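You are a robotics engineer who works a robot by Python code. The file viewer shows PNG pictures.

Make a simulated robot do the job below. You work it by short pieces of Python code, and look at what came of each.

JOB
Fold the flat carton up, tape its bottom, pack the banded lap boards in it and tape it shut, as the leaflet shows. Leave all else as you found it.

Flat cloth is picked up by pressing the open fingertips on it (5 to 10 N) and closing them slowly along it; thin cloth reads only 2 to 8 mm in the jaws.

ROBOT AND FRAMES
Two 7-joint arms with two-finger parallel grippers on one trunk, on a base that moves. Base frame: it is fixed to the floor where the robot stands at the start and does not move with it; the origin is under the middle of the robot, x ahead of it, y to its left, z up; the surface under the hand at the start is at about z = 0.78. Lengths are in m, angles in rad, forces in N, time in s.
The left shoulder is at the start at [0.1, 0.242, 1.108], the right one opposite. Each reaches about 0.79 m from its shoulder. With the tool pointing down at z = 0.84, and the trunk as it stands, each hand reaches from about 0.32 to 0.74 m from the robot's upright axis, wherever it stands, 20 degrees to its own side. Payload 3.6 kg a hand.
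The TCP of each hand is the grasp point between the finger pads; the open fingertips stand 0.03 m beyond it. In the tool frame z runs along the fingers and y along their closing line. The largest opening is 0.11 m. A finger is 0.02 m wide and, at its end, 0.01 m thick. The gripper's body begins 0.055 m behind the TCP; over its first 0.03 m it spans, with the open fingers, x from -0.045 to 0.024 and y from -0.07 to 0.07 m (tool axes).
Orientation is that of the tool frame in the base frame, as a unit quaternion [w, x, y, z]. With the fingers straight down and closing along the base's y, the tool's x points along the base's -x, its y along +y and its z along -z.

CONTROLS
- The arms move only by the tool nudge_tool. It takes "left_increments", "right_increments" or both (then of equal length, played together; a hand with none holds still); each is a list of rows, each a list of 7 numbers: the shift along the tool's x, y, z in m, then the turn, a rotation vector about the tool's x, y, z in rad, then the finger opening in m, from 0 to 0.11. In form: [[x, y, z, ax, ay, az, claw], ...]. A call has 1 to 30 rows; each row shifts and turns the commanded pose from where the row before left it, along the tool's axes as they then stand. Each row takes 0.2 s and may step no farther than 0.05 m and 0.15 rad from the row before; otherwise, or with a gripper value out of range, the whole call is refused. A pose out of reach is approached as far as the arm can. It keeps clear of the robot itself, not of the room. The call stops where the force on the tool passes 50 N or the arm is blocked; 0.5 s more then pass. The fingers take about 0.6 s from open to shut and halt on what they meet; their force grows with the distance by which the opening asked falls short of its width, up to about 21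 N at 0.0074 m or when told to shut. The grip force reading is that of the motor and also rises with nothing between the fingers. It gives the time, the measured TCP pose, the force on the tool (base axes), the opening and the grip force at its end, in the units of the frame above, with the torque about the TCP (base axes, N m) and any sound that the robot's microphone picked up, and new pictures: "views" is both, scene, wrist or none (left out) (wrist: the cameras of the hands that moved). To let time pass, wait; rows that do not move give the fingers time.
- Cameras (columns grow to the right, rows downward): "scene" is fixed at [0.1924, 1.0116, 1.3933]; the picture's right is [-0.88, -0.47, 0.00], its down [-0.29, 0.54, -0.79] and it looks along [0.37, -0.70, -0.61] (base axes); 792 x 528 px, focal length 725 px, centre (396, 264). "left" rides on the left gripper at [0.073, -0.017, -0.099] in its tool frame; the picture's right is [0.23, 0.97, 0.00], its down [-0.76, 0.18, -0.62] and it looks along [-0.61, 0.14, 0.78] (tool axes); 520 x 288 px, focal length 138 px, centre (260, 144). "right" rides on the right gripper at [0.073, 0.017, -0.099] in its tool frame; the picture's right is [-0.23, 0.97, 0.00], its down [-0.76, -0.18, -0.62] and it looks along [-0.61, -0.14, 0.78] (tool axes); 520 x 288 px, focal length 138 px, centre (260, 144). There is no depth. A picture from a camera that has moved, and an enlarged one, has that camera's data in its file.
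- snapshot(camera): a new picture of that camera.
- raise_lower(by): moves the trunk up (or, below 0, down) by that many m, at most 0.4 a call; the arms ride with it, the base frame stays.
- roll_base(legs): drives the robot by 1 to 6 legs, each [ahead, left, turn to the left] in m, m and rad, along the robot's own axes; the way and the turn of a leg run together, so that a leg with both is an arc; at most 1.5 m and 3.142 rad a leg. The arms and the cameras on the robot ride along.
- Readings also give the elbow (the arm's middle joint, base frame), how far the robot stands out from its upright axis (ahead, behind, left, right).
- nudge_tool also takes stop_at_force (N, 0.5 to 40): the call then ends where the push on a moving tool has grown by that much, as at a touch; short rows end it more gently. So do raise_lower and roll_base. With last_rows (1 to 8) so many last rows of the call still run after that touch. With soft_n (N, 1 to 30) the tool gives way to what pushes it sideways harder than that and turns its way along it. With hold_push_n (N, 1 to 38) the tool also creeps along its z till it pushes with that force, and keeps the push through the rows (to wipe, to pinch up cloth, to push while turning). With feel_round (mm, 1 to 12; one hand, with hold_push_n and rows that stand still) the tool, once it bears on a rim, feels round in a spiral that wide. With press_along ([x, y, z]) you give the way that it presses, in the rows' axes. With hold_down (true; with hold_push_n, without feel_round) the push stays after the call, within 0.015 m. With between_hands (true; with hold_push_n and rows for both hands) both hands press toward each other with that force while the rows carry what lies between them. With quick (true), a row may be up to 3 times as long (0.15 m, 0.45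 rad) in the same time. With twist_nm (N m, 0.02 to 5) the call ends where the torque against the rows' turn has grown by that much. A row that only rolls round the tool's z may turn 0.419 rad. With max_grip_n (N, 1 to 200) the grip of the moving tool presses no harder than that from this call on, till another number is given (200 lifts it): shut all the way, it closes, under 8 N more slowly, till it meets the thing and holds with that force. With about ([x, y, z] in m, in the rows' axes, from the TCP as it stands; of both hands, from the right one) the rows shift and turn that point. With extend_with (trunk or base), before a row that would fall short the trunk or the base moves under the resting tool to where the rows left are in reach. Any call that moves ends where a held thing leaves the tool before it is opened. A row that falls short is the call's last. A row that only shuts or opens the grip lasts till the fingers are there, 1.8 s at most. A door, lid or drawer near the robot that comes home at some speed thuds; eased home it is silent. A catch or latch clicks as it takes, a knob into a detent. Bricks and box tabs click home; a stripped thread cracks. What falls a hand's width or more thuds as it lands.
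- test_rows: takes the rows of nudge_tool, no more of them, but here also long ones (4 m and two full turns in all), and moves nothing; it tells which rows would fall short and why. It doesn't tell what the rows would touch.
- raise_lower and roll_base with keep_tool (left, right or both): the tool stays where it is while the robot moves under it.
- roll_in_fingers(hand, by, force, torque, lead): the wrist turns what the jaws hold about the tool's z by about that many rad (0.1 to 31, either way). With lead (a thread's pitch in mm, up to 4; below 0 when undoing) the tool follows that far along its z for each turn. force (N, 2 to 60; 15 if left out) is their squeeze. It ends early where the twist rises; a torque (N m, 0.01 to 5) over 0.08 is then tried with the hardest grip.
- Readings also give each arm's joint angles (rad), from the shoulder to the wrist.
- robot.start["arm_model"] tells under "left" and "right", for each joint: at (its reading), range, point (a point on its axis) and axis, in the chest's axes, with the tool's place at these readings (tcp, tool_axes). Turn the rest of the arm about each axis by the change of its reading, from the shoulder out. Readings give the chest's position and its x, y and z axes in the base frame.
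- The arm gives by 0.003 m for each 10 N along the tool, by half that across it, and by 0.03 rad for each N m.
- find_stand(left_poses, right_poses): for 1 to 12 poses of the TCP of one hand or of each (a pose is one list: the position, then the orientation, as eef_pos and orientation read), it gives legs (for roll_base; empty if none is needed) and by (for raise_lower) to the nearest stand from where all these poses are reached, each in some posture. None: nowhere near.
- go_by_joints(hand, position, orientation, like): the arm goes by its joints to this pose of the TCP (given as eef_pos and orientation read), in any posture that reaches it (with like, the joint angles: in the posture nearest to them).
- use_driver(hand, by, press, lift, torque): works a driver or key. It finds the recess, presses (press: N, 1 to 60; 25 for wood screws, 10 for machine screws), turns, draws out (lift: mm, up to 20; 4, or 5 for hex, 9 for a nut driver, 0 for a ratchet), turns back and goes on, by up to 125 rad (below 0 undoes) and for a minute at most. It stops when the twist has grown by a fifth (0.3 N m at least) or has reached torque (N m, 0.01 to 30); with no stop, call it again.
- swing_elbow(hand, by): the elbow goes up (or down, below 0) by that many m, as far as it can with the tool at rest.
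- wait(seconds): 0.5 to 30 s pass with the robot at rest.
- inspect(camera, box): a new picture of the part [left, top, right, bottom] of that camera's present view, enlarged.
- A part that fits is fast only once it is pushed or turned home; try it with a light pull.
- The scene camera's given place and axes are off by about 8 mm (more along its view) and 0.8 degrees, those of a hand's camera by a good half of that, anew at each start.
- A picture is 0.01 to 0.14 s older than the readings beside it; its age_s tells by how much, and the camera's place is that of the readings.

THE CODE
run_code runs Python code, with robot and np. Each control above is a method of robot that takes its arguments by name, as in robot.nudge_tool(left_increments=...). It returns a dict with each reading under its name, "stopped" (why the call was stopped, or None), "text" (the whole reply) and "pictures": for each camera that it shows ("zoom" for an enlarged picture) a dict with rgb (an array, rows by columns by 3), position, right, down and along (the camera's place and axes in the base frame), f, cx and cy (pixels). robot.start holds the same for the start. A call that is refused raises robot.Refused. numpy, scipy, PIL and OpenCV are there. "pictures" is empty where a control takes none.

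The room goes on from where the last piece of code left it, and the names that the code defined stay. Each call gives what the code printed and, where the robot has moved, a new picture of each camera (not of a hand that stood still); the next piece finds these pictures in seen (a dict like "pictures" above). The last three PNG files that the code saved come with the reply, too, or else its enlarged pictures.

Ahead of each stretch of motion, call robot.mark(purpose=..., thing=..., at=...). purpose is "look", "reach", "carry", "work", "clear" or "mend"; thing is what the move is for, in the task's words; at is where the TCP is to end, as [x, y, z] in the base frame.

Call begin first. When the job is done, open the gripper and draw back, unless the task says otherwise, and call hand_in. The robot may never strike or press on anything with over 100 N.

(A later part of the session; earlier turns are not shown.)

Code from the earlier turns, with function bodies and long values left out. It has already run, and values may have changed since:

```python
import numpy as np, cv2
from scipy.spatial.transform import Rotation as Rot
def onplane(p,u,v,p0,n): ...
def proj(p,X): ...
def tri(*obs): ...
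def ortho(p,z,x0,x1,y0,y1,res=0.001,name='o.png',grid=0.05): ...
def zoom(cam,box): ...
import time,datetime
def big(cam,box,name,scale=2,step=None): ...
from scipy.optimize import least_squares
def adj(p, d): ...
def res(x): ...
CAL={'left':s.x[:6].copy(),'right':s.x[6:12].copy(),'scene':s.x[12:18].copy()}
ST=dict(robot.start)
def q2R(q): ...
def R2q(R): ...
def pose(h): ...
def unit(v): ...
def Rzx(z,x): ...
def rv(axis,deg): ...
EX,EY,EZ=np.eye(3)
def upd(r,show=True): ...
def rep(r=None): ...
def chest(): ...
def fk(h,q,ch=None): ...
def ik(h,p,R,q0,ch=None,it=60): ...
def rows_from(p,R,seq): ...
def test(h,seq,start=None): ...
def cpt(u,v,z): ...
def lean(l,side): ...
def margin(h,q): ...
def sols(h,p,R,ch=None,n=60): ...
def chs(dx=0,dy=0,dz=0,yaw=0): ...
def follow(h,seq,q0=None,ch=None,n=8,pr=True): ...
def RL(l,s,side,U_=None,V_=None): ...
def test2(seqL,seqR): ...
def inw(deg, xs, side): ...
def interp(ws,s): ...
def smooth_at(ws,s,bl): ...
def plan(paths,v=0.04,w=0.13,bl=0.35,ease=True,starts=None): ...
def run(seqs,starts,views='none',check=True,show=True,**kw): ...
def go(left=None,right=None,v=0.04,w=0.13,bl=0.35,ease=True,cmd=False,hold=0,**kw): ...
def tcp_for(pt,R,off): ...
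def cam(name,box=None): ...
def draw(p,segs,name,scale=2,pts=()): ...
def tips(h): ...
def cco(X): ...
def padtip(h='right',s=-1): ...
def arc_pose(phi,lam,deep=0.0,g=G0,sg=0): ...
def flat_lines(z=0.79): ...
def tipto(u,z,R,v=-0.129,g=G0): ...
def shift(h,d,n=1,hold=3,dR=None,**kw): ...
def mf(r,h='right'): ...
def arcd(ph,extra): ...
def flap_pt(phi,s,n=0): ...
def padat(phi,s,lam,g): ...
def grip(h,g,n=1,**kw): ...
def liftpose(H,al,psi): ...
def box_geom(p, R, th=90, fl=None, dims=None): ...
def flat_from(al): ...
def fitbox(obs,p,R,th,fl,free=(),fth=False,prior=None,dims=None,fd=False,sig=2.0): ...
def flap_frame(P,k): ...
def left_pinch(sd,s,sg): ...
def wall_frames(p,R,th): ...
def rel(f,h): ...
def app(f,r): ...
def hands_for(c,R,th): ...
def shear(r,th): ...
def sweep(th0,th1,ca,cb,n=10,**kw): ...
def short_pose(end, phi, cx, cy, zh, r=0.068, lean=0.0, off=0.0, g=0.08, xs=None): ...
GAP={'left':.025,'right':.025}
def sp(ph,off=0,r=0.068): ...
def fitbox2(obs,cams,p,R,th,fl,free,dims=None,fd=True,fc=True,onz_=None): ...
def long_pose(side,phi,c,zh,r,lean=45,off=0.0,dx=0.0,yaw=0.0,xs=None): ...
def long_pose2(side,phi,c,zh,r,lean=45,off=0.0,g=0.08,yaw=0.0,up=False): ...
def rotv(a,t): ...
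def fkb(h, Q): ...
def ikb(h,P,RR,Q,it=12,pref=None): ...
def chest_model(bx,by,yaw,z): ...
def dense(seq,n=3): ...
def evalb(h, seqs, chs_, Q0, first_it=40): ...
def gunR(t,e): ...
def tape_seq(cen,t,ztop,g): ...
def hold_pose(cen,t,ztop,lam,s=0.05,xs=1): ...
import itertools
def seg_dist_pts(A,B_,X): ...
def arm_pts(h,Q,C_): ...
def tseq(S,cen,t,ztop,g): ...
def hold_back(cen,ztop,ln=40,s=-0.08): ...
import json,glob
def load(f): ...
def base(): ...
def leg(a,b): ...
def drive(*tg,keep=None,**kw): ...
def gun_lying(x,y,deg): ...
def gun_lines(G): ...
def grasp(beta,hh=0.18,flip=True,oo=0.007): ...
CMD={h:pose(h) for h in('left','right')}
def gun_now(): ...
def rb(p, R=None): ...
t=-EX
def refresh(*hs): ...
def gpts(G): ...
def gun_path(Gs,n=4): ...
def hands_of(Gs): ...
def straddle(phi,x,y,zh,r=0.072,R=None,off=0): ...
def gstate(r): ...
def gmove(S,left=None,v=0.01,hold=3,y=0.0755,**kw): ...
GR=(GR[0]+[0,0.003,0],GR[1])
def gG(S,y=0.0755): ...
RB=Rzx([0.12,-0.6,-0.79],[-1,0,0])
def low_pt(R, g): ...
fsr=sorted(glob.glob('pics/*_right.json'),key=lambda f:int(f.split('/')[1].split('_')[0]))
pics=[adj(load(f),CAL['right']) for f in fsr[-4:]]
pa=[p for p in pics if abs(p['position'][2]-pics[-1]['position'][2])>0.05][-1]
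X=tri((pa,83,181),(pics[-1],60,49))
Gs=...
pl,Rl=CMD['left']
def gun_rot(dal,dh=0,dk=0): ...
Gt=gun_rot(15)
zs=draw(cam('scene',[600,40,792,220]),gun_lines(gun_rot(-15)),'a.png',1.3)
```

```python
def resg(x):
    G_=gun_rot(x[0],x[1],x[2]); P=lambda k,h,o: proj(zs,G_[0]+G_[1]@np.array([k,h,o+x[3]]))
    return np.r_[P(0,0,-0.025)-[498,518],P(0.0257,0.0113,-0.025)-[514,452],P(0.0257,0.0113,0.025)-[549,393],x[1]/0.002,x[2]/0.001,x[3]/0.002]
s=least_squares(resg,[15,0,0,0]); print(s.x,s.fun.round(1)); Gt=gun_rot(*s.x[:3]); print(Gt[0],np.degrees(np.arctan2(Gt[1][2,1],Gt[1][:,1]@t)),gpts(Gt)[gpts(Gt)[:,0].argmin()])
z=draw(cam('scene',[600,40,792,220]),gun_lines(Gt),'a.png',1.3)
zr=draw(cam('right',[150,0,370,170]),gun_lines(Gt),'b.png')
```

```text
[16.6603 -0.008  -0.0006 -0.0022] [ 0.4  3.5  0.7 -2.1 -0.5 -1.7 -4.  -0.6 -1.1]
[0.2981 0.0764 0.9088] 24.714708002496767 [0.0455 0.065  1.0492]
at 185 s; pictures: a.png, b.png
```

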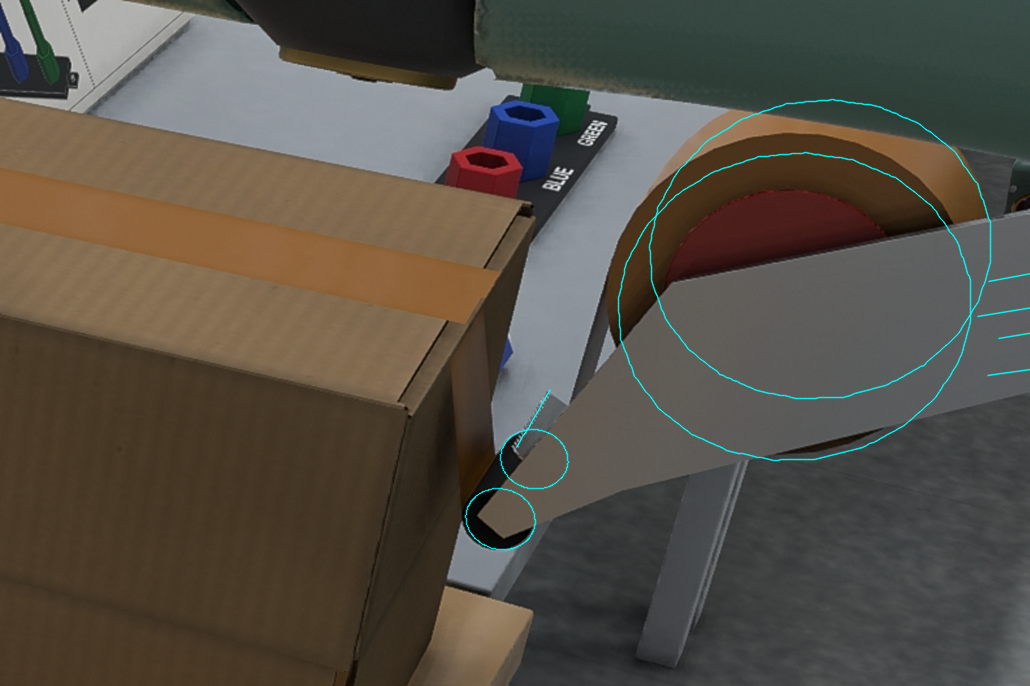

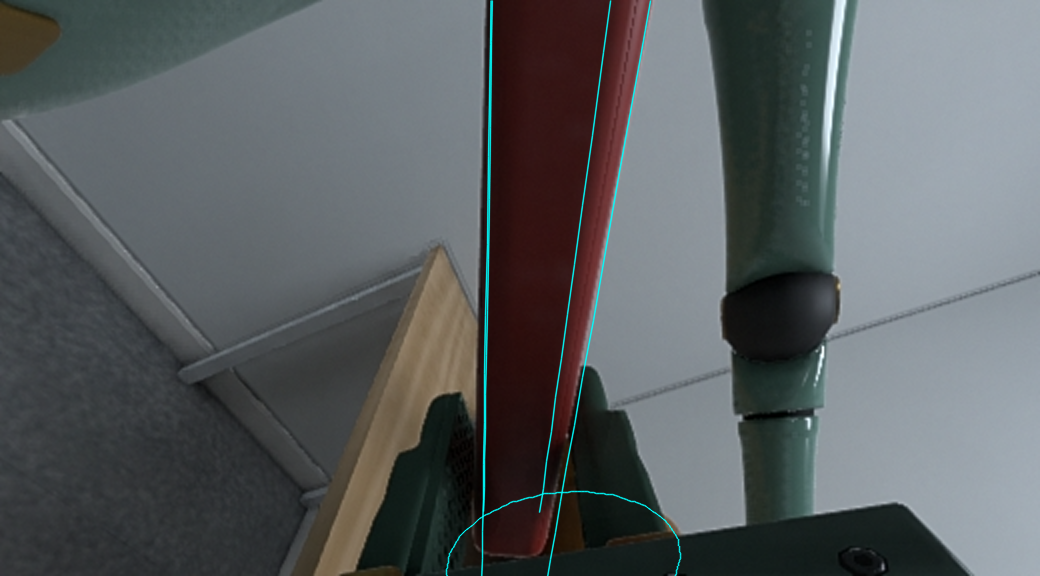

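```python
GR0=(GR[0]+[0,0.006,0],GR[1]); GRc=rel(Gt,pose('right'))
SE=[(0.30,0.99,30),(0.335,0.985,30),(0.313,0.965,10),(0.315,0.96,0),(0.315,0.915,0),(0.313,0.915,65)]
sq=dense([pose('right')]+[app(g,GR0) for g in gG(SE)])
hb2=np.array([0.455,0.085,0.9745])-low_pt(RB,0.0)
cand=list(itertools.product((-0.18,-0.22,-0.26),(0.0,0.06,0.12,0.18),(0,-10,-20,-30),(1.21,))); C_=[chest_model(*x) for x in cand]; N=len(cand)
mL,e,b,QL=evalb('left',[[(hb2,RB)]]*N,C_,np.tile(ST['left_joint angles'],(N,1))); okA=np.where((e<0.002)&(b>0.22),mL,0)
m,e,b,QQ=evalb('right',[sq]*N,C_,np.tile(ST['right_joint angles'],(N,1))); X=gpts(gG(SE)[4]); da=np.array([np.linalg.norm(X[:,:2]-x[:2],axis=1).min() for x in cand])
sc_=np.where((e<0.003)&(b>0.22)&(da>0.25),np.minimum(m+0.01,okA),0)
for i in np.argsort(-sc_)[:8]: print(cand[i],round(m[i],2),round(okA[i],2),round(b[i],2),'gun to axis %.2f'%da[i],QQ[i,0].round(1),QQ[i,15].round(1),QL[i,-1].round(1))
```

```text
(-0.22, 0.0, 0, 1.21) 0.03 0.42 0.3 gun to axis 0.25 [ 0.6  0.5 -1.   2.1 -1.8  0.5 -2.3] [ 0.4  0.4 -0.9  2.  -1.5  0.6 -3. ] [ 1.6  0.2 -1.5  0.6  2.4 -1.4  0.7]
(-0.18, 0.0, 0, 1.21) 0.11 0.41 0.28 gun to axis 0.22 [ 0.5  0.5 -1.   2.2 -2.   0.5 -2.1] [ 0.4  0.5 -1.1  2.1 -1.5  0.4 -2.9] [ 1.6  0.4 -1.7  1.   2.5 -1.2  0.8]
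(-0.18, 0.0, -20, 1.21) 0.0 0.43 0.27 gun to axis 0.22 [ 0.7  0.2 -1.2  1.9 -1.7  0.7 -2.5] [ 0.5  0.2 -1.2  1.8 -1.6  0.7 -3. ] [ 1.9  1.  -2.   1.5  2.4 -0.9  0.8]
(-0.18, 0.0, -10, 1.21) 0.05 0.41 0.28 gun to axis 0.22 [ 0.6  0.4 -1.1  2.1 -1.9  0.6 -2.3] [ 0.5  0.4 -1.1  1.9 -1.5  0.6 -3. ] [ 1.8  0.8 -1.8  1.3  2.5 -1.   0.8]
(-0.18, 0.06, 0, 1.21) 0.0 0.42 0.29 gun to axis 0.21 [ 0.4  0.7 -0.9  2.3 -1.7  0.5 -2.4] [ 0.1  0.6 -0.7  2.1 -1.6  0.7 -3. ] [ 1.7  0.3 -1.7  1.   2.4 -1.1  0.8]
(-0.18, 0.06, -10, 1.21) 0.0 0.43 0.29 gun to axis 0.21 [ 0.5  0.5 -1.   2.2 -1.7  0.6 -2.5] [ 0.3  0.5 -0.9  2.  -1.6  0.8 -3. ] [ 1.8  0.6 -1.9  1.3  2.4 -0.9  0.9]
(-0.18, 0.06, -20, 1.21) 0.0 0.46 0.28 gun to axis 0.21 [ 0.6  0.4 -1.1  2.  -1.6  0.8 -2.6] [ 0.4  0.3 -1.   1.9 -1.6  0.9 -3. ] [ 1.9  0.9 -2.1  1.5  2.4 -0.8  0.9]
(-0.18, 0.0, -30, 1.21) 0.0 0.45 0.25 gun to axis 0.22 [ 0.7  0.  -1.2  1.8 -1.6  0.8 -2.6] [ 0.6  0.1 -1.2  1.7 -1.6  0.9 -3. ] [ 2.   1.4 -2.1  1.7  2.3 -0.9  0.9]
at 185 s; pictures: none, as the robot has not moved
```

```python
rep(ST); print(base(), CMD, GAP)
print('GR',GR,'\nGR0',GR0,'\nGRc',GRc)
print(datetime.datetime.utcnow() if hasattr(datetime,'datetime') else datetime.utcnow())
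s=cam('scene'); draw(s,[], 's.png',1.5)
l=cam('left'); draw(l,[], 'l.png',2)
r_=cam('right'); draw(r_,[], 'r.png',2)
```

```text
t 185.0 stopped: None
  left [0.57   0.1045 1.0022] z [ 0.114 -0.608 -0.786] x [-0.993 -0.071 -0.09 ] F [1.8, 0.0, 9.4] T [-0.07, 0.01, 0.03] gap 0.0003 16.2 q [ 1.72  0.39 -1.92  0.82  2.63 -1.01  0.77]
  right [0.1352 0.0707 1.0205] z [ 0.112  0.994 -0.015] x [-0.984  0.113  0.14 ] F [0.9, 0.4, -4.3] T [0.01, 0.34, -0.05] gap 0.0295 21.3 q [ 0.41  0.71 -0.77  2.21 -1.36  0.95 -2.9 ]
  * left joints allow a turn about the tool's z of [4.014, -2.269]
  * right joints allow a turn about the tool's z of [6.283, 0.0]
  * left_mean force [2.03, 1.02, 9.7]
  * left_still pressing with 12
  * right_mean force [0.03, 0.16, -4.08]
  * stopped in row 8 (right hand) the force on the tool changed by as much as was asked; the commanded pose now lies on the row's line, as far along as the tool got
  * stopped in row 9 (right hand) the force on the tool changed by as much as was asked; the commanded pose now lies on the row's line, as far along as the tool got
  * stops so far 1
  * stopped in leg 2 the robot was blocked (the scanner: something stands in an arm's way); the commanded pose is now the measured one
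  * heard rip, rip
  * left hand out of reach, approached as far as the arm can row 1
  * the trunk leant on something, up to 15 N 
  * the trunk leant on something, up to 6 N 
[-0.1396  0.1725 -0.312 ] {'left': (array([0.5695, 0.1029, 1.0015]), array([[-0.9928, -0.    ,  0.1201],
       [-0.0726,  0.7964, -0.6005],
       [-0.0956, -0.6048, -0.7906]])), 'right': (array([0.1363, 0.0674, 1.0205]), array([[-0.9851,  0.1403,  0.0994],
       [ 0.1002, -0.0017,  0.995 ],
       [ 0.1397,  0.9901, -0.0124]]))} {'left': 0.0, 'right': 0.0}
GR (array([0.0328, 0.1866, 0.0081]), array([[ 0.0013,  1.    ,  0.0016],
       [ 0.995 , -0.0011, -0.1002],
       [-0.1002,  0.0017, -0.995 ]])) 
GR0 (array([0.0328, 0.1926, 0.0081]), array([[ 0.0013,  1.    ,  0.0016],
       [ 0.995 , -0.0011, -0.1002],
       [-0.1002,  0.0017, -0.995 ]])) 
GRc (array([0.0334, 0.1946, 0.0081]), array([[-0.284 ,  0.9583,  0.0302],
       [ 0.9536,  0.2856, -0.0955],
       [-0.1002,  0.0017, -0.995 ]]))
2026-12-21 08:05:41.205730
at 185 s; pictures: s.png, l.png, r.png
```

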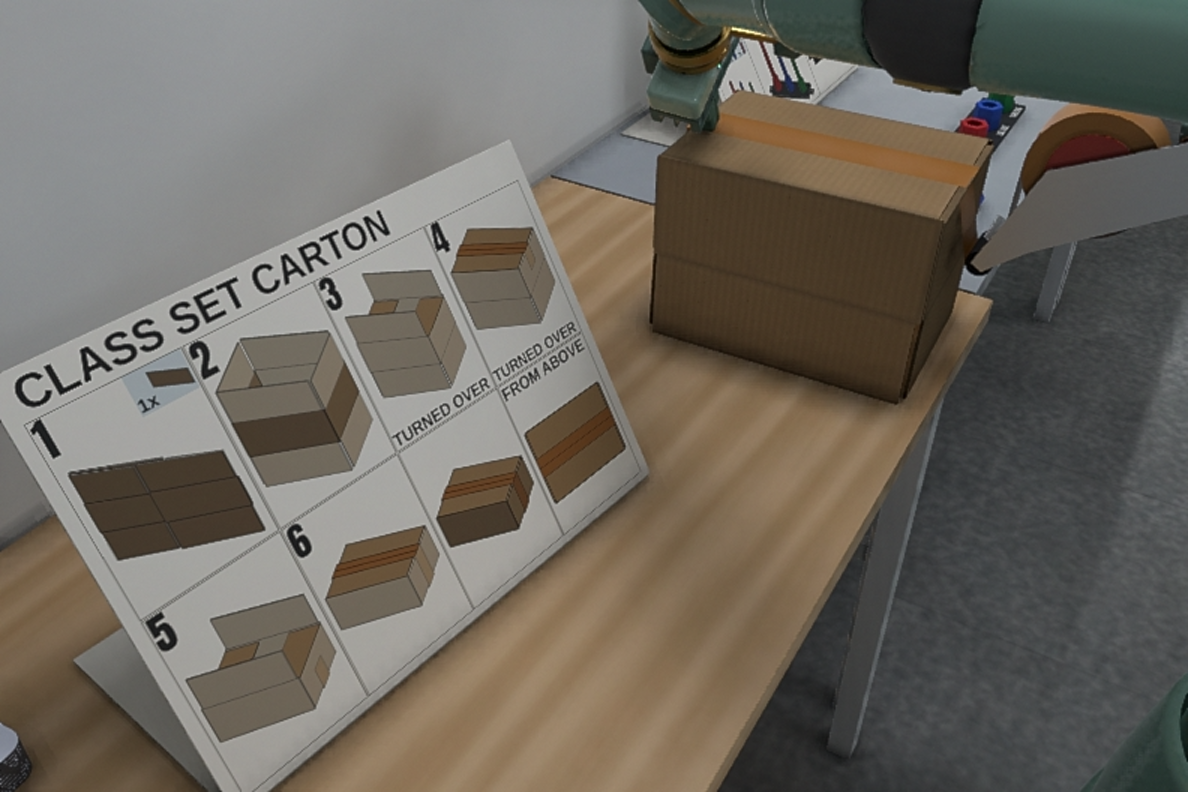

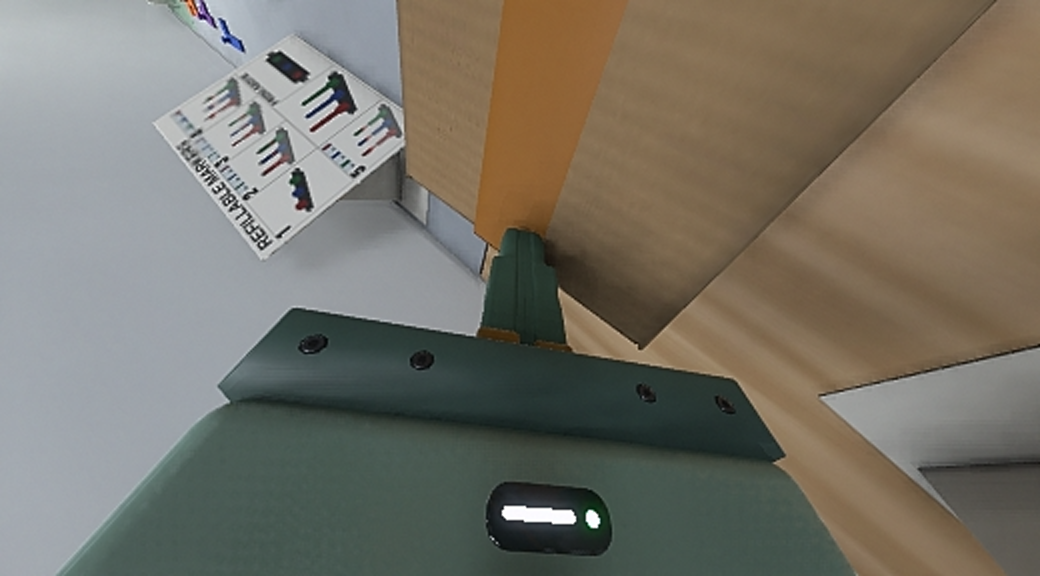

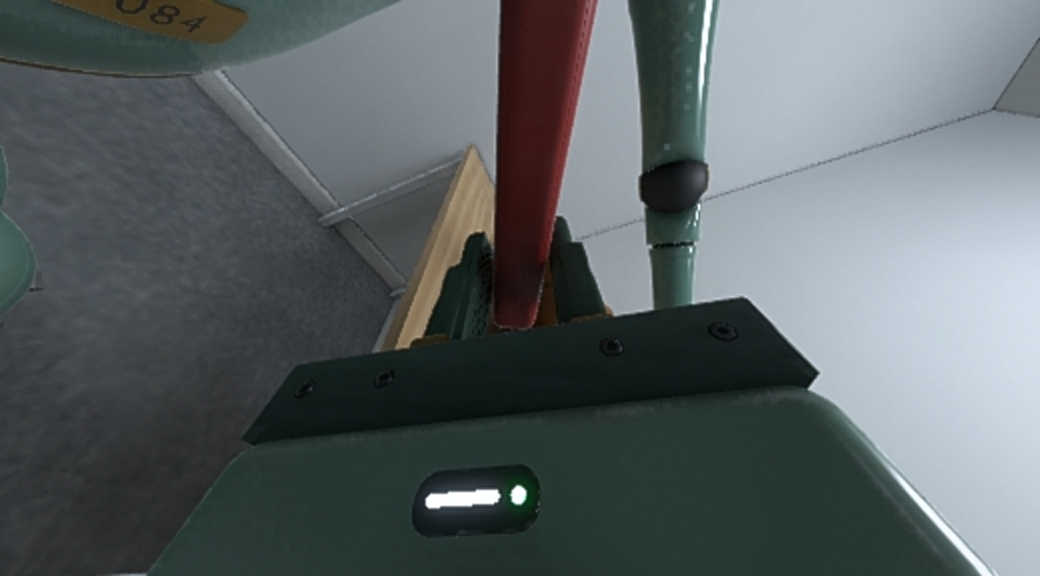

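```python
def hands_g(Gs,Gr): return [app(g,Gr) for g in Gs]
seqR=dense([pose('right')]+hands_g(gG([(0.300,0.995,30),(0.335,0.986,30),(0.311,0.972,0),(0.311,0.915,-4),(0.311,0.915,30),(0.305,0.915,65)]),GR0),2)
cand=[(x,y,a,z) for x in np.arange(-0.30,-0.09,0.04) for y in np.arange(-0.2,0.36,0.05) for a in range(-45,46,15) for z in (1.06,1.13,1.21,1.29)]
chs=[chest_model(*c) for c in cand]
Q0=np.tile(np.array(ST['right_joint angles']),(len(cand),1))
mm,em,body,QQ=evalb('right',[seqR]*len(cand),chs,Q0)
QL0=np.tile(np.array(ST['left_joint angles']),(len(cand),1))
mL,eL,bL,QL=evalb('left',[[(np.array([0.4575,0.0949,1.003]),RB)]]*len(cand),chs,QL0)
hend=np.array([0.311-0.29,0.0755])
res=[]
for i,c in enumerate(cand):
    cc=chs[i][0]
    d=np.hypot(*(hend-np.array(c[:2]))); dch=np.hypot(*(hend-cc[:2]))
    if em[i]<0.003 and eL[i]<0.003 and d>0.245 and dch>0.195: res.append((min(mm[i],0.4),c,d,dch,mL[i],body[i],QQ[i,:,6].min(),QL[i,0,3]))
res.sort(key=lambda r:-r[0])
for r in res[:30]: print(np.round(r[0],2),np.round(r[1],2),np.round(r[2:],3))
print(len(res))
```

```text
0.39 [ -0.3    0.05 -15.     1.06] [ 0.322  0.229  0.364  0.332 -2.613  0.888]
0.36 [-0.26 -0.05  0.    1.13] [ 0.308  0.241  0.312  0.309 -2.318  0.346]
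0.34 [-0.26 -0.1   0.    1.13] [ 0.331  0.27   0.16   0.304 -2.154  0.195]
0.32 [-0.18 -0.1   0.    1.21] [ 0.267  0.234  0.382  0.248 -2.381  0.991]
0.32 [ -0.26  -0.   -15.     1.06] [ 0.291  0.21   0.317  0.28  -2.289  1.216]
0.31 [-0.22 -0.15  0.    1.21] [ 0.33   0.298  0.178  0.271 -2.272  0.213]
0.29 [ -0.3   -0.   -15.     1.06] [ 0.33   0.246  0.344  0.317 -2.495  0.903]
0.29 [-0.22 -0.1   0.    1.13] [ 0.298  0.241  0.363  0.265 -2.006  0.908]
0.28 [ -0.22  -0.05 -15.     1.13] [ 0.272  0.222  0.332  0.272 -2.466  1.356]
0.28 [-0.26 -0.    0.    1.13] [ 0.291  0.219  0.281  0.319 -2.571  0.316]
0.27 [ -0.3    0.1  -15.     1.06] [ 0.322  0.224  0.383  0.351 -2.737  0.826]
0.27 [ -0.26  -0.05 -15.     1.13] [ 0.308  0.254  0.334  0.305 -2.712  1.087]
0.26 [-0.26 -0.1   0.    1.06] [ 0.331  0.251  0.375  0.263 -1.784  0.648]
0.25 [-0.18 -0.15  0.    1.21] [ 0.302  0.273  0.369  0.24  -2.092  0.917]
0.24 [-0.22 -0.05  0.    1.13] [ 0.272  0.208  0.376  0.271 -2.141  0.943]
0.23 [-0.1  -0.15  0.    1.29] [ 0.256  0.248  0.381  0.17  -2.394  1.194]
0.22 [ -0.22  -0.05 -15.     1.06] [ 0.272  0.209  0.28   0.231 -1.79   1.439]
0.22 [ -0.26  -0.05 -15.     1.06] [ 0.308  0.238  0.29   0.268 -2.028  1.195]
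0.21 [-0.26 -0.05  0.    1.06] [ 0.308  0.219  0.379  0.268 -1.891  0.699]
0.21 [-0.14 -0.2   0.    1.29] [ 0.319  0.311  0.383  0.194 -2.29   0.754]
0.2 [ -0.3   -0.05 -15.     1.06] [ 0.345  0.27   0.328  0.306 -2.352  0.876]
0.2 [ -0.26   0.1  -30.     1.06] [ 0.282  0.195  0.368  0.318 -2.805  1.482]
0.2 [-0.26  0.05  0.    1.13] [ 0.282  0.207  0.16   0.333 -2.806  0.195]
0.19 [-0.22 -0.15  0.    1.13] [ 0.33   0.28   0.356  0.265 -1.873  0.826]
0.19 [ -0.26  -0.   -15.     1.13] [ 0.291  0.229  0.358  0.315 -2.807  1.104]
0.18 [-0.1  -0.2   0.    1.29] [ 0.301  0.294  0.357  0.16  -2.185  1.098]
0.18 [ -0.26  -0.1  -15.     1.13] [ 0.331  0.285  0.313  0.299 -2.639  1.032]
0.17 [ -0.18  -0.1  -15.     1.13] [ 0.267  0.233  0.314  0.225 -1.827  1.536]
0.17 [ -0.22  -0.1  -15.     1.13] [ 0.298  0.257  0.295  0.264 -2.028  1.31 ]
0.17 [-0.18 -0.2   0.    1.21] [ 0.341  0.316  0.366  0.236 -1.909  0.788]
90
at 185 s; pictures: none, as the robot has not moved
```

```python
robot.mark(purpose='mend',thing='carton held while the base makes room for the tape gun',at=[0.4575,0.095,1.02])
CMD['left']=pose('left')
pl=pose('left')[0]
r=go(left=[(pl+[-0.008,0.003,0.02],RB,0),(np.array([0.4575,0.095,1.02]),RB,0)],cmd=True,v=0.03)
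r=drive((-0.215,0.12,-12),(-0.20,-0.10,0),keep='both')
print(r['text'])
```

```text
t 186.5 stopped: None
  left [0.4582 0.0924 1.0153] z [ 0.122 -0.601 -0.79 ] x [-0.992 -0.075 -0.097] F [-0.1, 0.4, 0.6] T [0.01, 0.06, -0.01] gap 0.0003 16.3 q [ 1.93  0.59 -2.07  1.55  2.17 -0.67  1.25]
  right [0.1371 0.069  1.0198] z [ 0.112  0.994 -0.014] x [-0.984  0.113  0.141] F [0.3, -0.5, -3.5] T [-0.03, 0.32, 0.02] gap 0.0292 21.0 q [ 0.4   0.71 -0.77  2.2  -1.35  0.95 -2.9 ]
  * left joints allow a turn about the tool's z of [4.538, -2.269]
  * stops so far 1
   err left [ 0.7 -2.6 -4.7] mm [-0.1 -0.1  0.1] deg; rows 6
t 193.6 stopped: None
  left [0.456  0.0952 1.0131] z [ 0.118 -0.596 -0.794] x [-0.993 -0.071 -0.094] F [0.4, 0.6, 0.2] T [0.0, 0.01, 0.0] gap 0.0003 16.4 q [ 1.67  0.51 -1.71  0.85  2.65 -1.36  0.58]
  right [0.1349 0.0714 1.0206] z [ 0.117  0.993 -0.014] x [-0.983  0.117  0.139] F [0.5, 0.3, -5.0] T [-0.02, 0.32, 0.01] gap 0.0285 21.1 q [ 0.5   0.16 -1.02  1.98 -2.27  0.6  -2.11]
  * stops so far 1
base [-0.1966 -0.0967] -0.1
time_s: 193.6
left_eef_pos: [0.456, 0.0952, 1.0131]
left_orientation: [0.056, -0.019, 0.947, -0.316]
left_force: [0.4, 0.6, 0.2]
left_ft_torque: [0.0, 0.01, 0.0]
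left_finger_gap: 0.0003
left_finger_force: 16.4
left_joint angles: [1.669, 0.513, -1.71, 0.85, 2.653, -1.361, 0.583]
left_elbow: [0.1534, 0.2764, 1.2]
right_eef_pos: [0.1349, 0.0714, 1.0206]
right_orientation: [-0.008, 0.091, 0.706, 0.702]
right_force: [0.5, 0.3, -5.0]
right_ft_torque: [-0.02, 0.32, 0.01]
right_finger_gap: 0.0285
right_finger_force: 21.1
right_joint angles: [0.497, 0.162, -1.023, 1.976, -2.271, 0.604, -2.108]
right_elbow: [-0.0056, -0.3635, 0.9285]
trunk travel left (down, up): [-0.328, 0.435]
robot x, y, heading: [-0.1966, -0.0967, -0.001]
stands out: [0.691, 0.315, 0.434, 0.338]
chest position: [-0.1505, -0.0982, 1.2132]
chest axes: [[0.9922, 0.0018, -0.1244], [-0.0019, 1.0, -0.0001], [0.1244, 0.0003, 0.9922]]
stops so far: 1
at 194 s; pictures: scene, left
```

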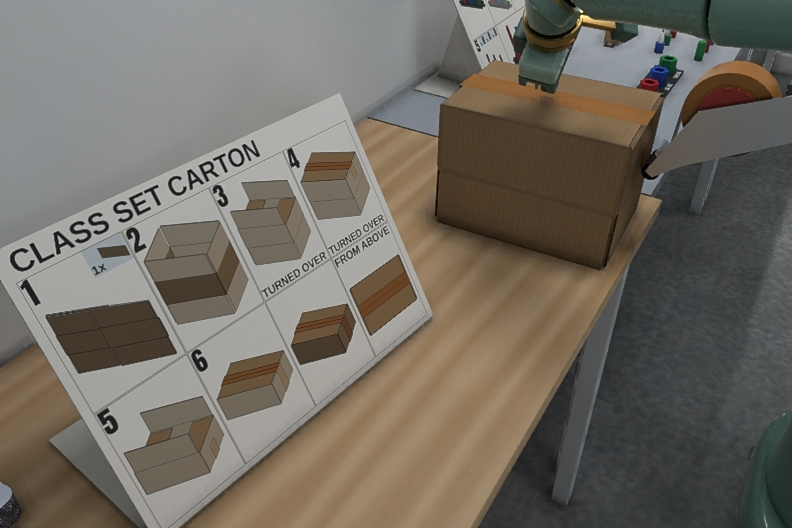

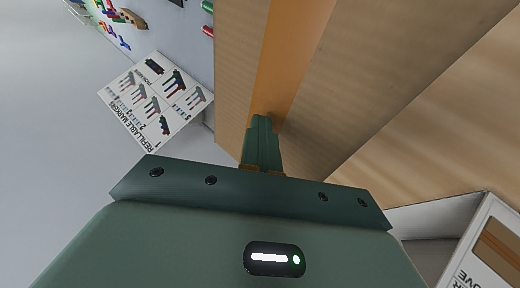

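```python
def gun_with(Gr):
    p,R=pose('right'); Rg=R@Gr[1].T; return p-Rg@Gr[0],Rg
def boxl(cx,cy,yaw,z0=0.78,z1=0.974,L=0.2655,Wd=0.1855,zm=None):
    Rz=rv(EZ,yaw); c=[np.array([cx,cy,0])+Rz@np.array([sx*L/2,sy*Wd/2,0]) for sx,sy in((-1,-1),(1,-1),(1,1),(-1,1),(-1,-1))]
    segs=[[p+EZ*z for p in c] for z in([z0,z1]+([zm] if zm else []))]+[[p+EZ*z0,p+EZ*z1] for p in c[:4]]
    return segs
z=cam('scene',[420,20,792,290])
G=gun_with(GRc); print(G[0])
q=draw(z,gun_lines(G)+boxl(0.457,0.0755,0),'a.png',1.3)
q=draw(z,[],'b.png',1.3)
```

```text
[0.298  0.0765 0.9091]
at 194 s; pictures: a.png, b.png
```

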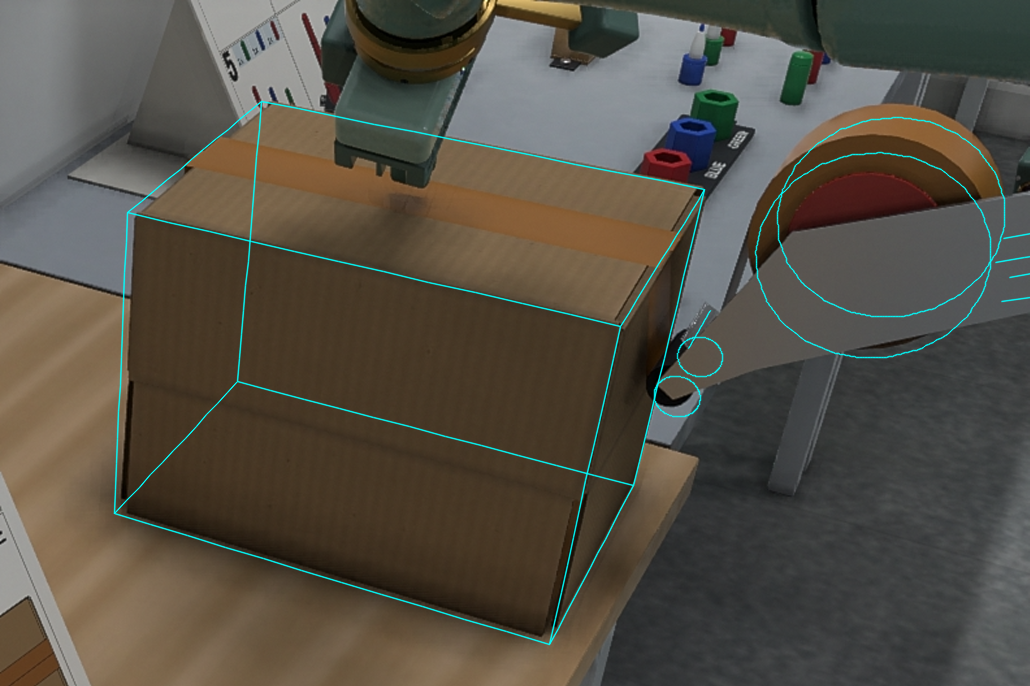

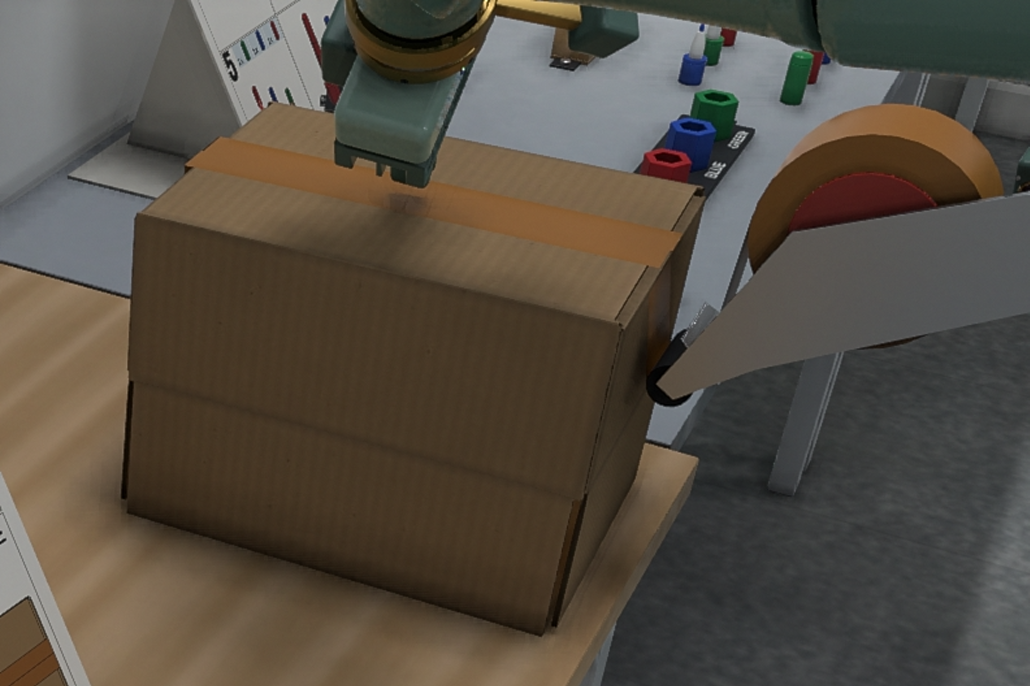

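```python
for h in('left','right'): CMD[h]=pose(h)
def cocked(deg,dh=0.1936):
    Q=Rot.from_rotvec([0,0,np.radians(deg)]).as_matrix(); return np.array([0.033,dh,0.0081]),Q@GR[1]
print(cocked(16.7)[1].round(3)); GRc2=cocked(14.5); print(gun_with(GRc2)[0])
robot.mark(purpose='mend',thing='tape gun straightened in the jaws on the carton top',at=[0.172,0.071,1.092])
pr,Rr=pose('right'); g=gun_with(GRc2)[0]
d1=np.array([0.302,0.0755,0.992])-g; d2=np.array([0.338,0.0755,0.996])-g; d3=np.array([0.338,0.0755,0.9865])-g
pl=pose('left')[0]
r=go(left=[(np.array([0.4565,0.093,1.006]),RB,0),(np.array([0.4565,0.093,1.001]),RB,0),(np.array([0.4565,0.093,0.998]),RB,0)],
     right=[(pr+d1,Rr,0),(pr+d2,Rr,0),(pr+d3,Rr,0)],cmd=True,v=0.02,hold=2,show=False)
GRs=GR; GR=GRc2; gstate(r); print(r['right_ft_torque'])
```

```text
[[-0.285  0.958  0.03 ]
 [ 0.953  0.286 -0.095]
 [-0.1    0.002 -0.995]]
[0.3013 0.0765 0.9161]
t 196.3 None | roller [0.3402 0.0748 0.9846] e 22.6 F [ 0.3 -0.   0.2] T [0.02 0.   0.01] gap 0.0278 | left [0.4572 0.0933 1.0016] [1.  0.7 6.5] []
[-0.01, 0.32, 0.01]
at 196 s; pictures: scene, right, left
```

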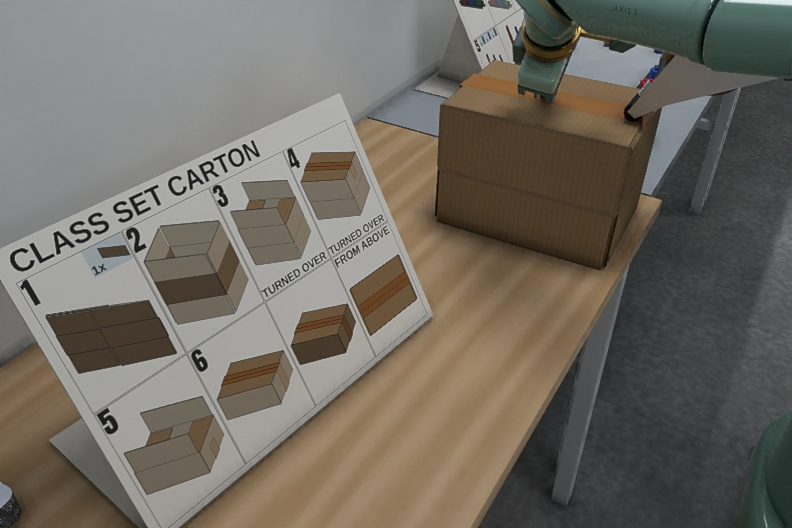

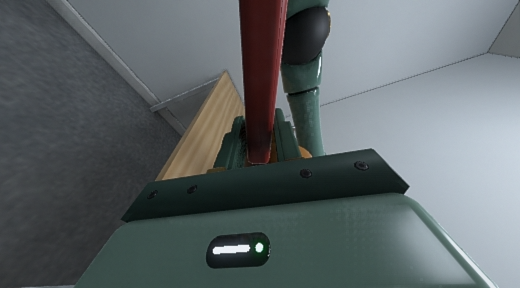

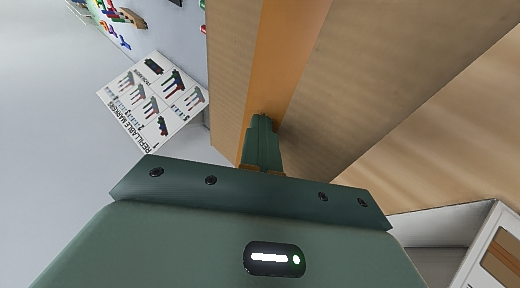

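```python
GR=GR0
r=gmove([(0.339,0.9855,22.6)],left=[(np.array([0.4565,0.093,0.9945]),RB,0)],v=0.01,hold=3); print(r['right_ft_torque'])
z=cam('scene',[560,20,792,175]); q=draw(z,gun_lines(gun_now())+boxl(0.457,0.0755,0),'a.png',1.3)
```

```text
t 198.7 None | roller [0.3385 0.0757 0.9861] e 22.5 F [-0.1 -0.1  0.9] T [ 0.02 -0.18  0.  ] gap 0.0219 | left [0.4569 0.0924 1.0009] [ 0.5  0.6 10.8] []
[-0.01, 0.13, 0.0]
at 199 s; pictures: scene, right, a.png
```

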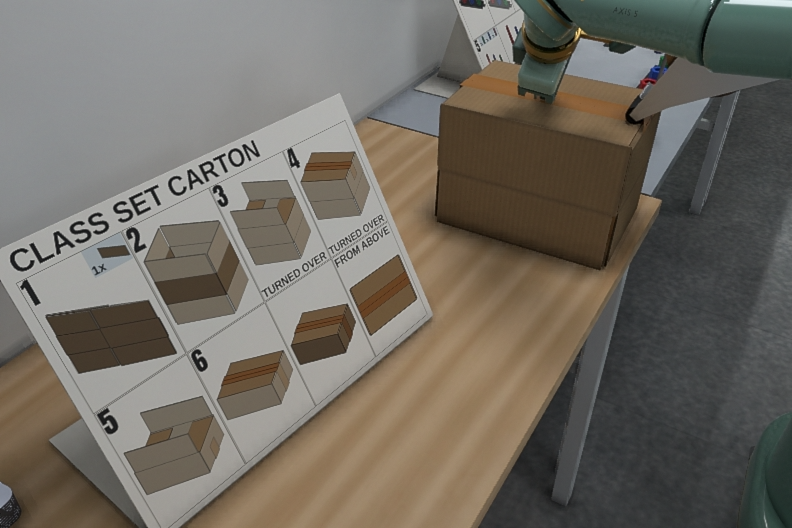

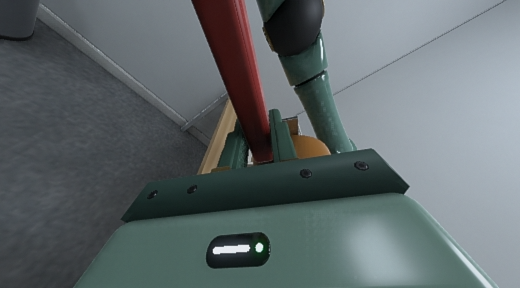

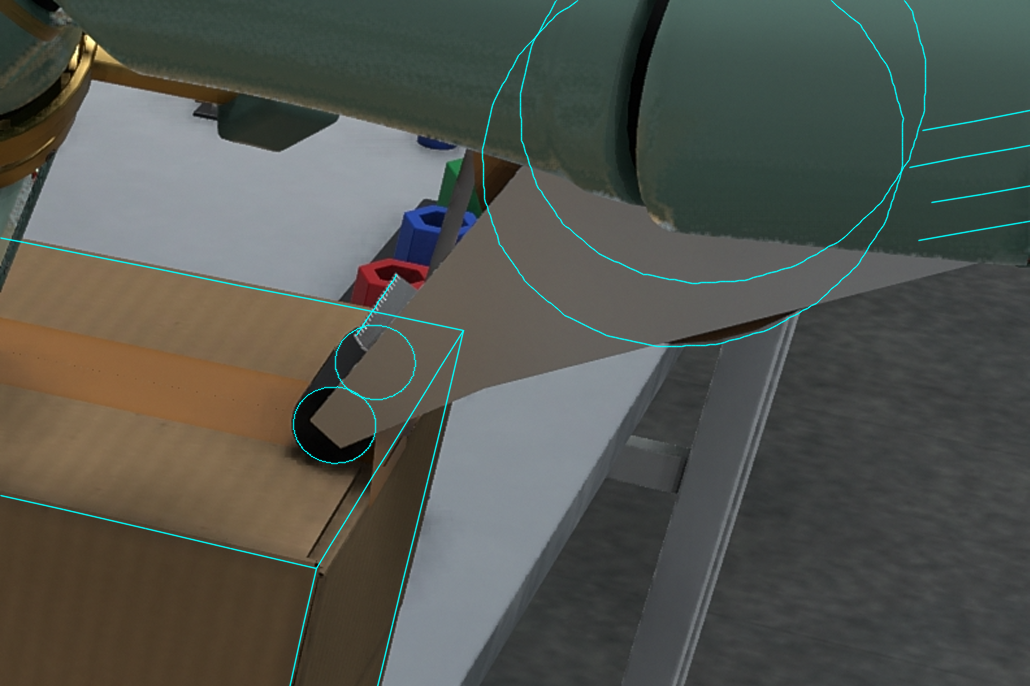

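```python
robot.mark(purpose='work',thing='tape leg down the near end wall',at=[0.12,0.07,0.945])
r=gmove([(0.324,0.983,16),(0.3165,0.9795,9),(0.3145,0.973,2),(0.3155,0.968,-3)],v=0.01,hold=3); print(r['right_ft_torque'], r.get('heard'))
```

```text
t 202.0 None | roller [0.3131 0.0759 0.9723] e -4.2 F [-3.2  0.4  5.4] T [ 0.08 -1.    0.07] gap 0.0224 | left [0.4568 0.0924 1.001 ] [ 2.2  0.9 10. ] []
[0.04, -0.69, 0.07] None
at 202 s; pictures: scene, right
```

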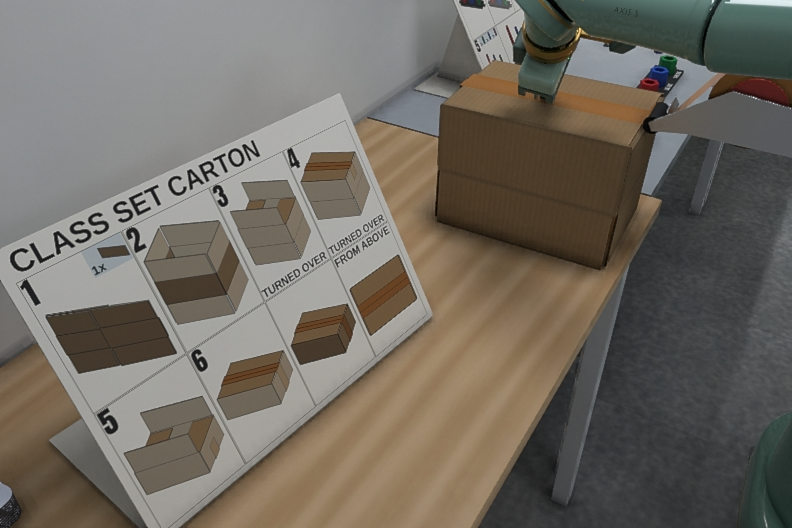

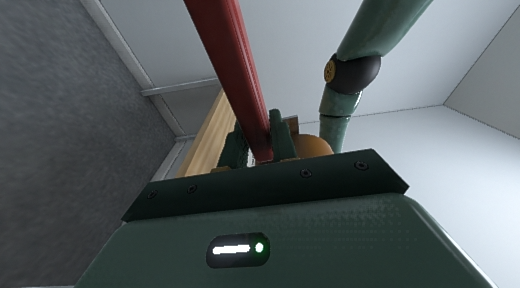

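```python
r=gmove([(0.3105,0.968,-3),(0.3095,0.966,-3),(0.3125,0.963,-3)],v=0.004,hold=3); print(r['right_ft_torque'], r.get('heard'))
z=cam('scene',[580,60,730,160]); q=draw(z,gun_lines(gun_now())+boxl(0.457,0.0755,0),'a.png',1.3)
```

```text
t 203.5 None | roller [0.3101 0.0762 0.9589] e -2.0 F [-5.2 -0.   0.7] T [-0.   -0.02 -0.05] gap 0.0221 | left [0.4568 0.0924 1.001 ] [ 2.   0.6 10.2] [('heard', 'rip')]
[-0.04, 0.29, -0.05] rip
at 204 s; pictures: scene, right, a.png
```

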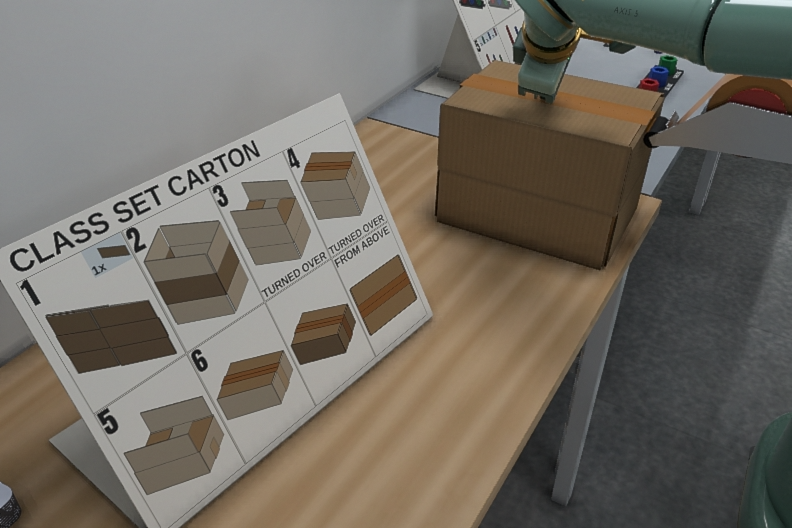

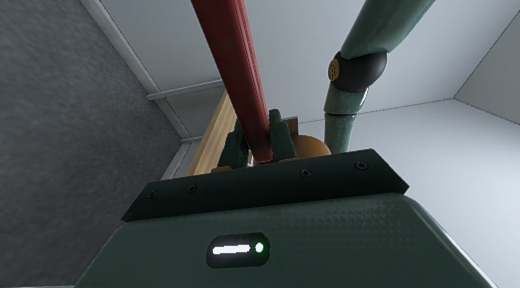

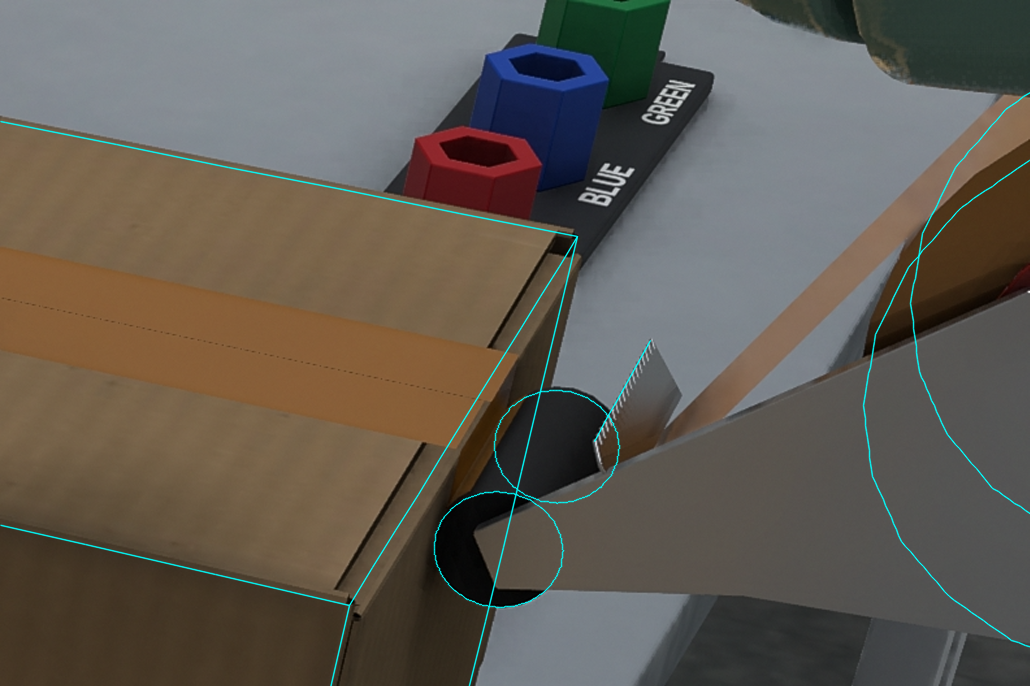

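```python
r=gmove([(0.3142,0.958,-3),(0.3142,0.938,-3)],v=0.005,hold=3); print(r['right_ft_torque'], r.get('heard'))
Fx=r['right_mean force'][0]; dx=float(np.clip((7+Fx)*0.0005,-0.001,0.002)); print(dx)
r=gmove([(0.3142+dx,0.916,-3)],v=0.005,hold=3); print(r['right_ft_torque'], r.get('heard'))
z=cam('scene',[580,80,730,180]); q=draw(z,[],'a.png',1.3)
```

```text
t 205.6 None | roller [0.3093 0.0772 0.934 ] e -1.9 F [-8.9 -0.3  0.8] T [ 0.03  0.07 -0.02] gap 0.0221 | left [0.4571 0.0923 1.0011] [4.1 0.4 9.9] [('heard', 'rip')]
[-0.01, 0.38, -0.02] rip
-0.0009450000000000003
t 207.5 None | roller [0.3102 0.0752 0.9139] e -2.2 F [-5.6 -0.   0.7] T [0.02 0.02 0.08] gap 0.0221 | left [0.4572 0.0923 1.001 ] [ 2.3  0.2 10.2] []
[-0.02, 0.33, 0.08] None
at 208 s; pictures: scene, right, a.png
```

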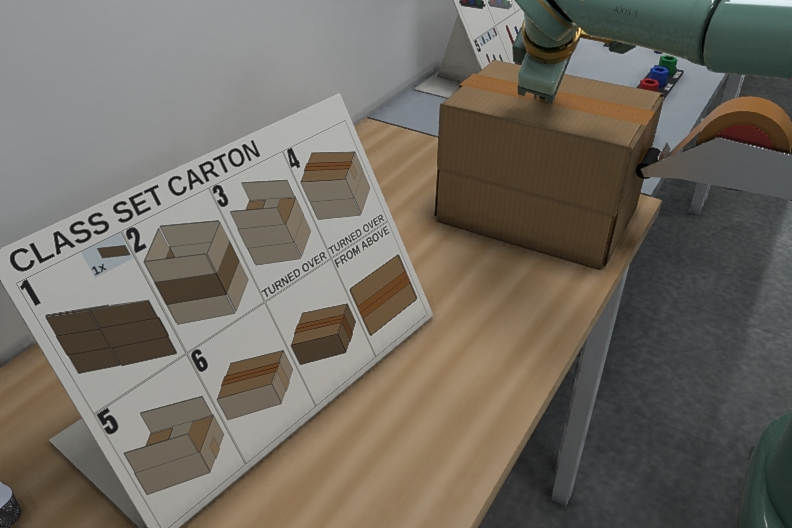

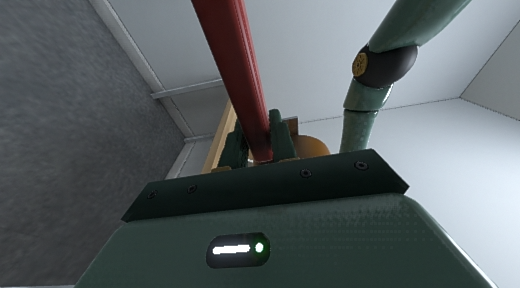

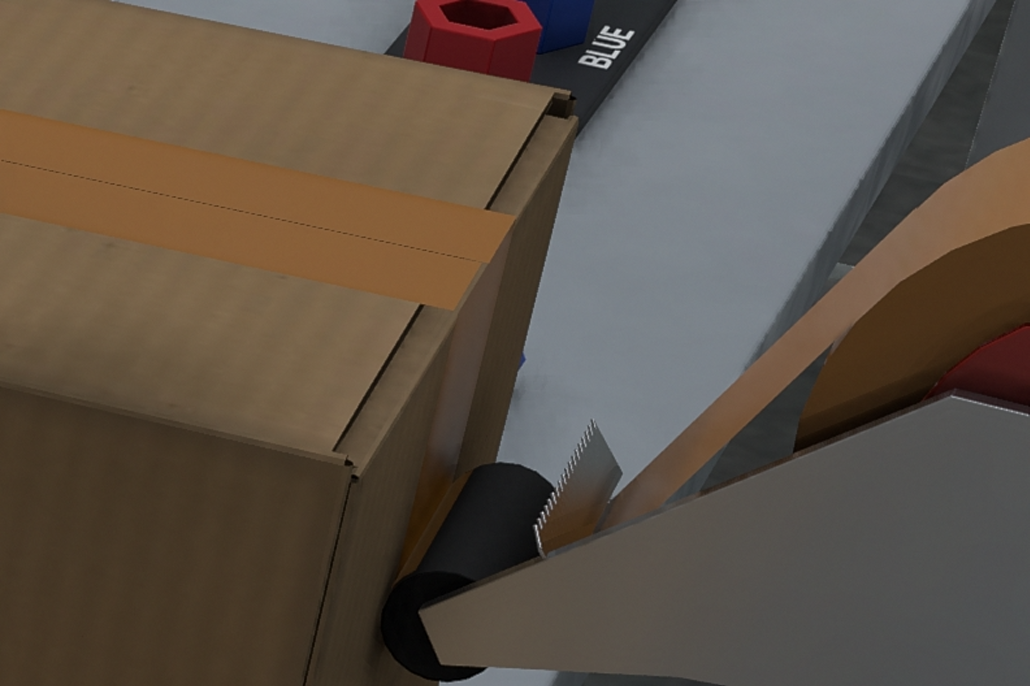

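```python
r=gmove([(0.3143,0.912,-3),(0.3143,0.906,-3)],v=0.005,hold=2); print(r['right_ft_torque'], r.get('heard'))
z=cam('scene',[580,80,730,180]); q=draw(z,[],'a.png',1.3)
```

```text
t 208.6 None | roller [0.3104 0.0746 0.9007] e -2.0 F [-6.8  0.6  0.4] T [0.01 0.03 0.05] gap 0.0221 | left [0.4573 0.0923 1.0011] [ 2.5  0.3 10.2] []
[-0.02, 0.34, 0.05] None
at 209 s; pictures: scene, right, a.png
```

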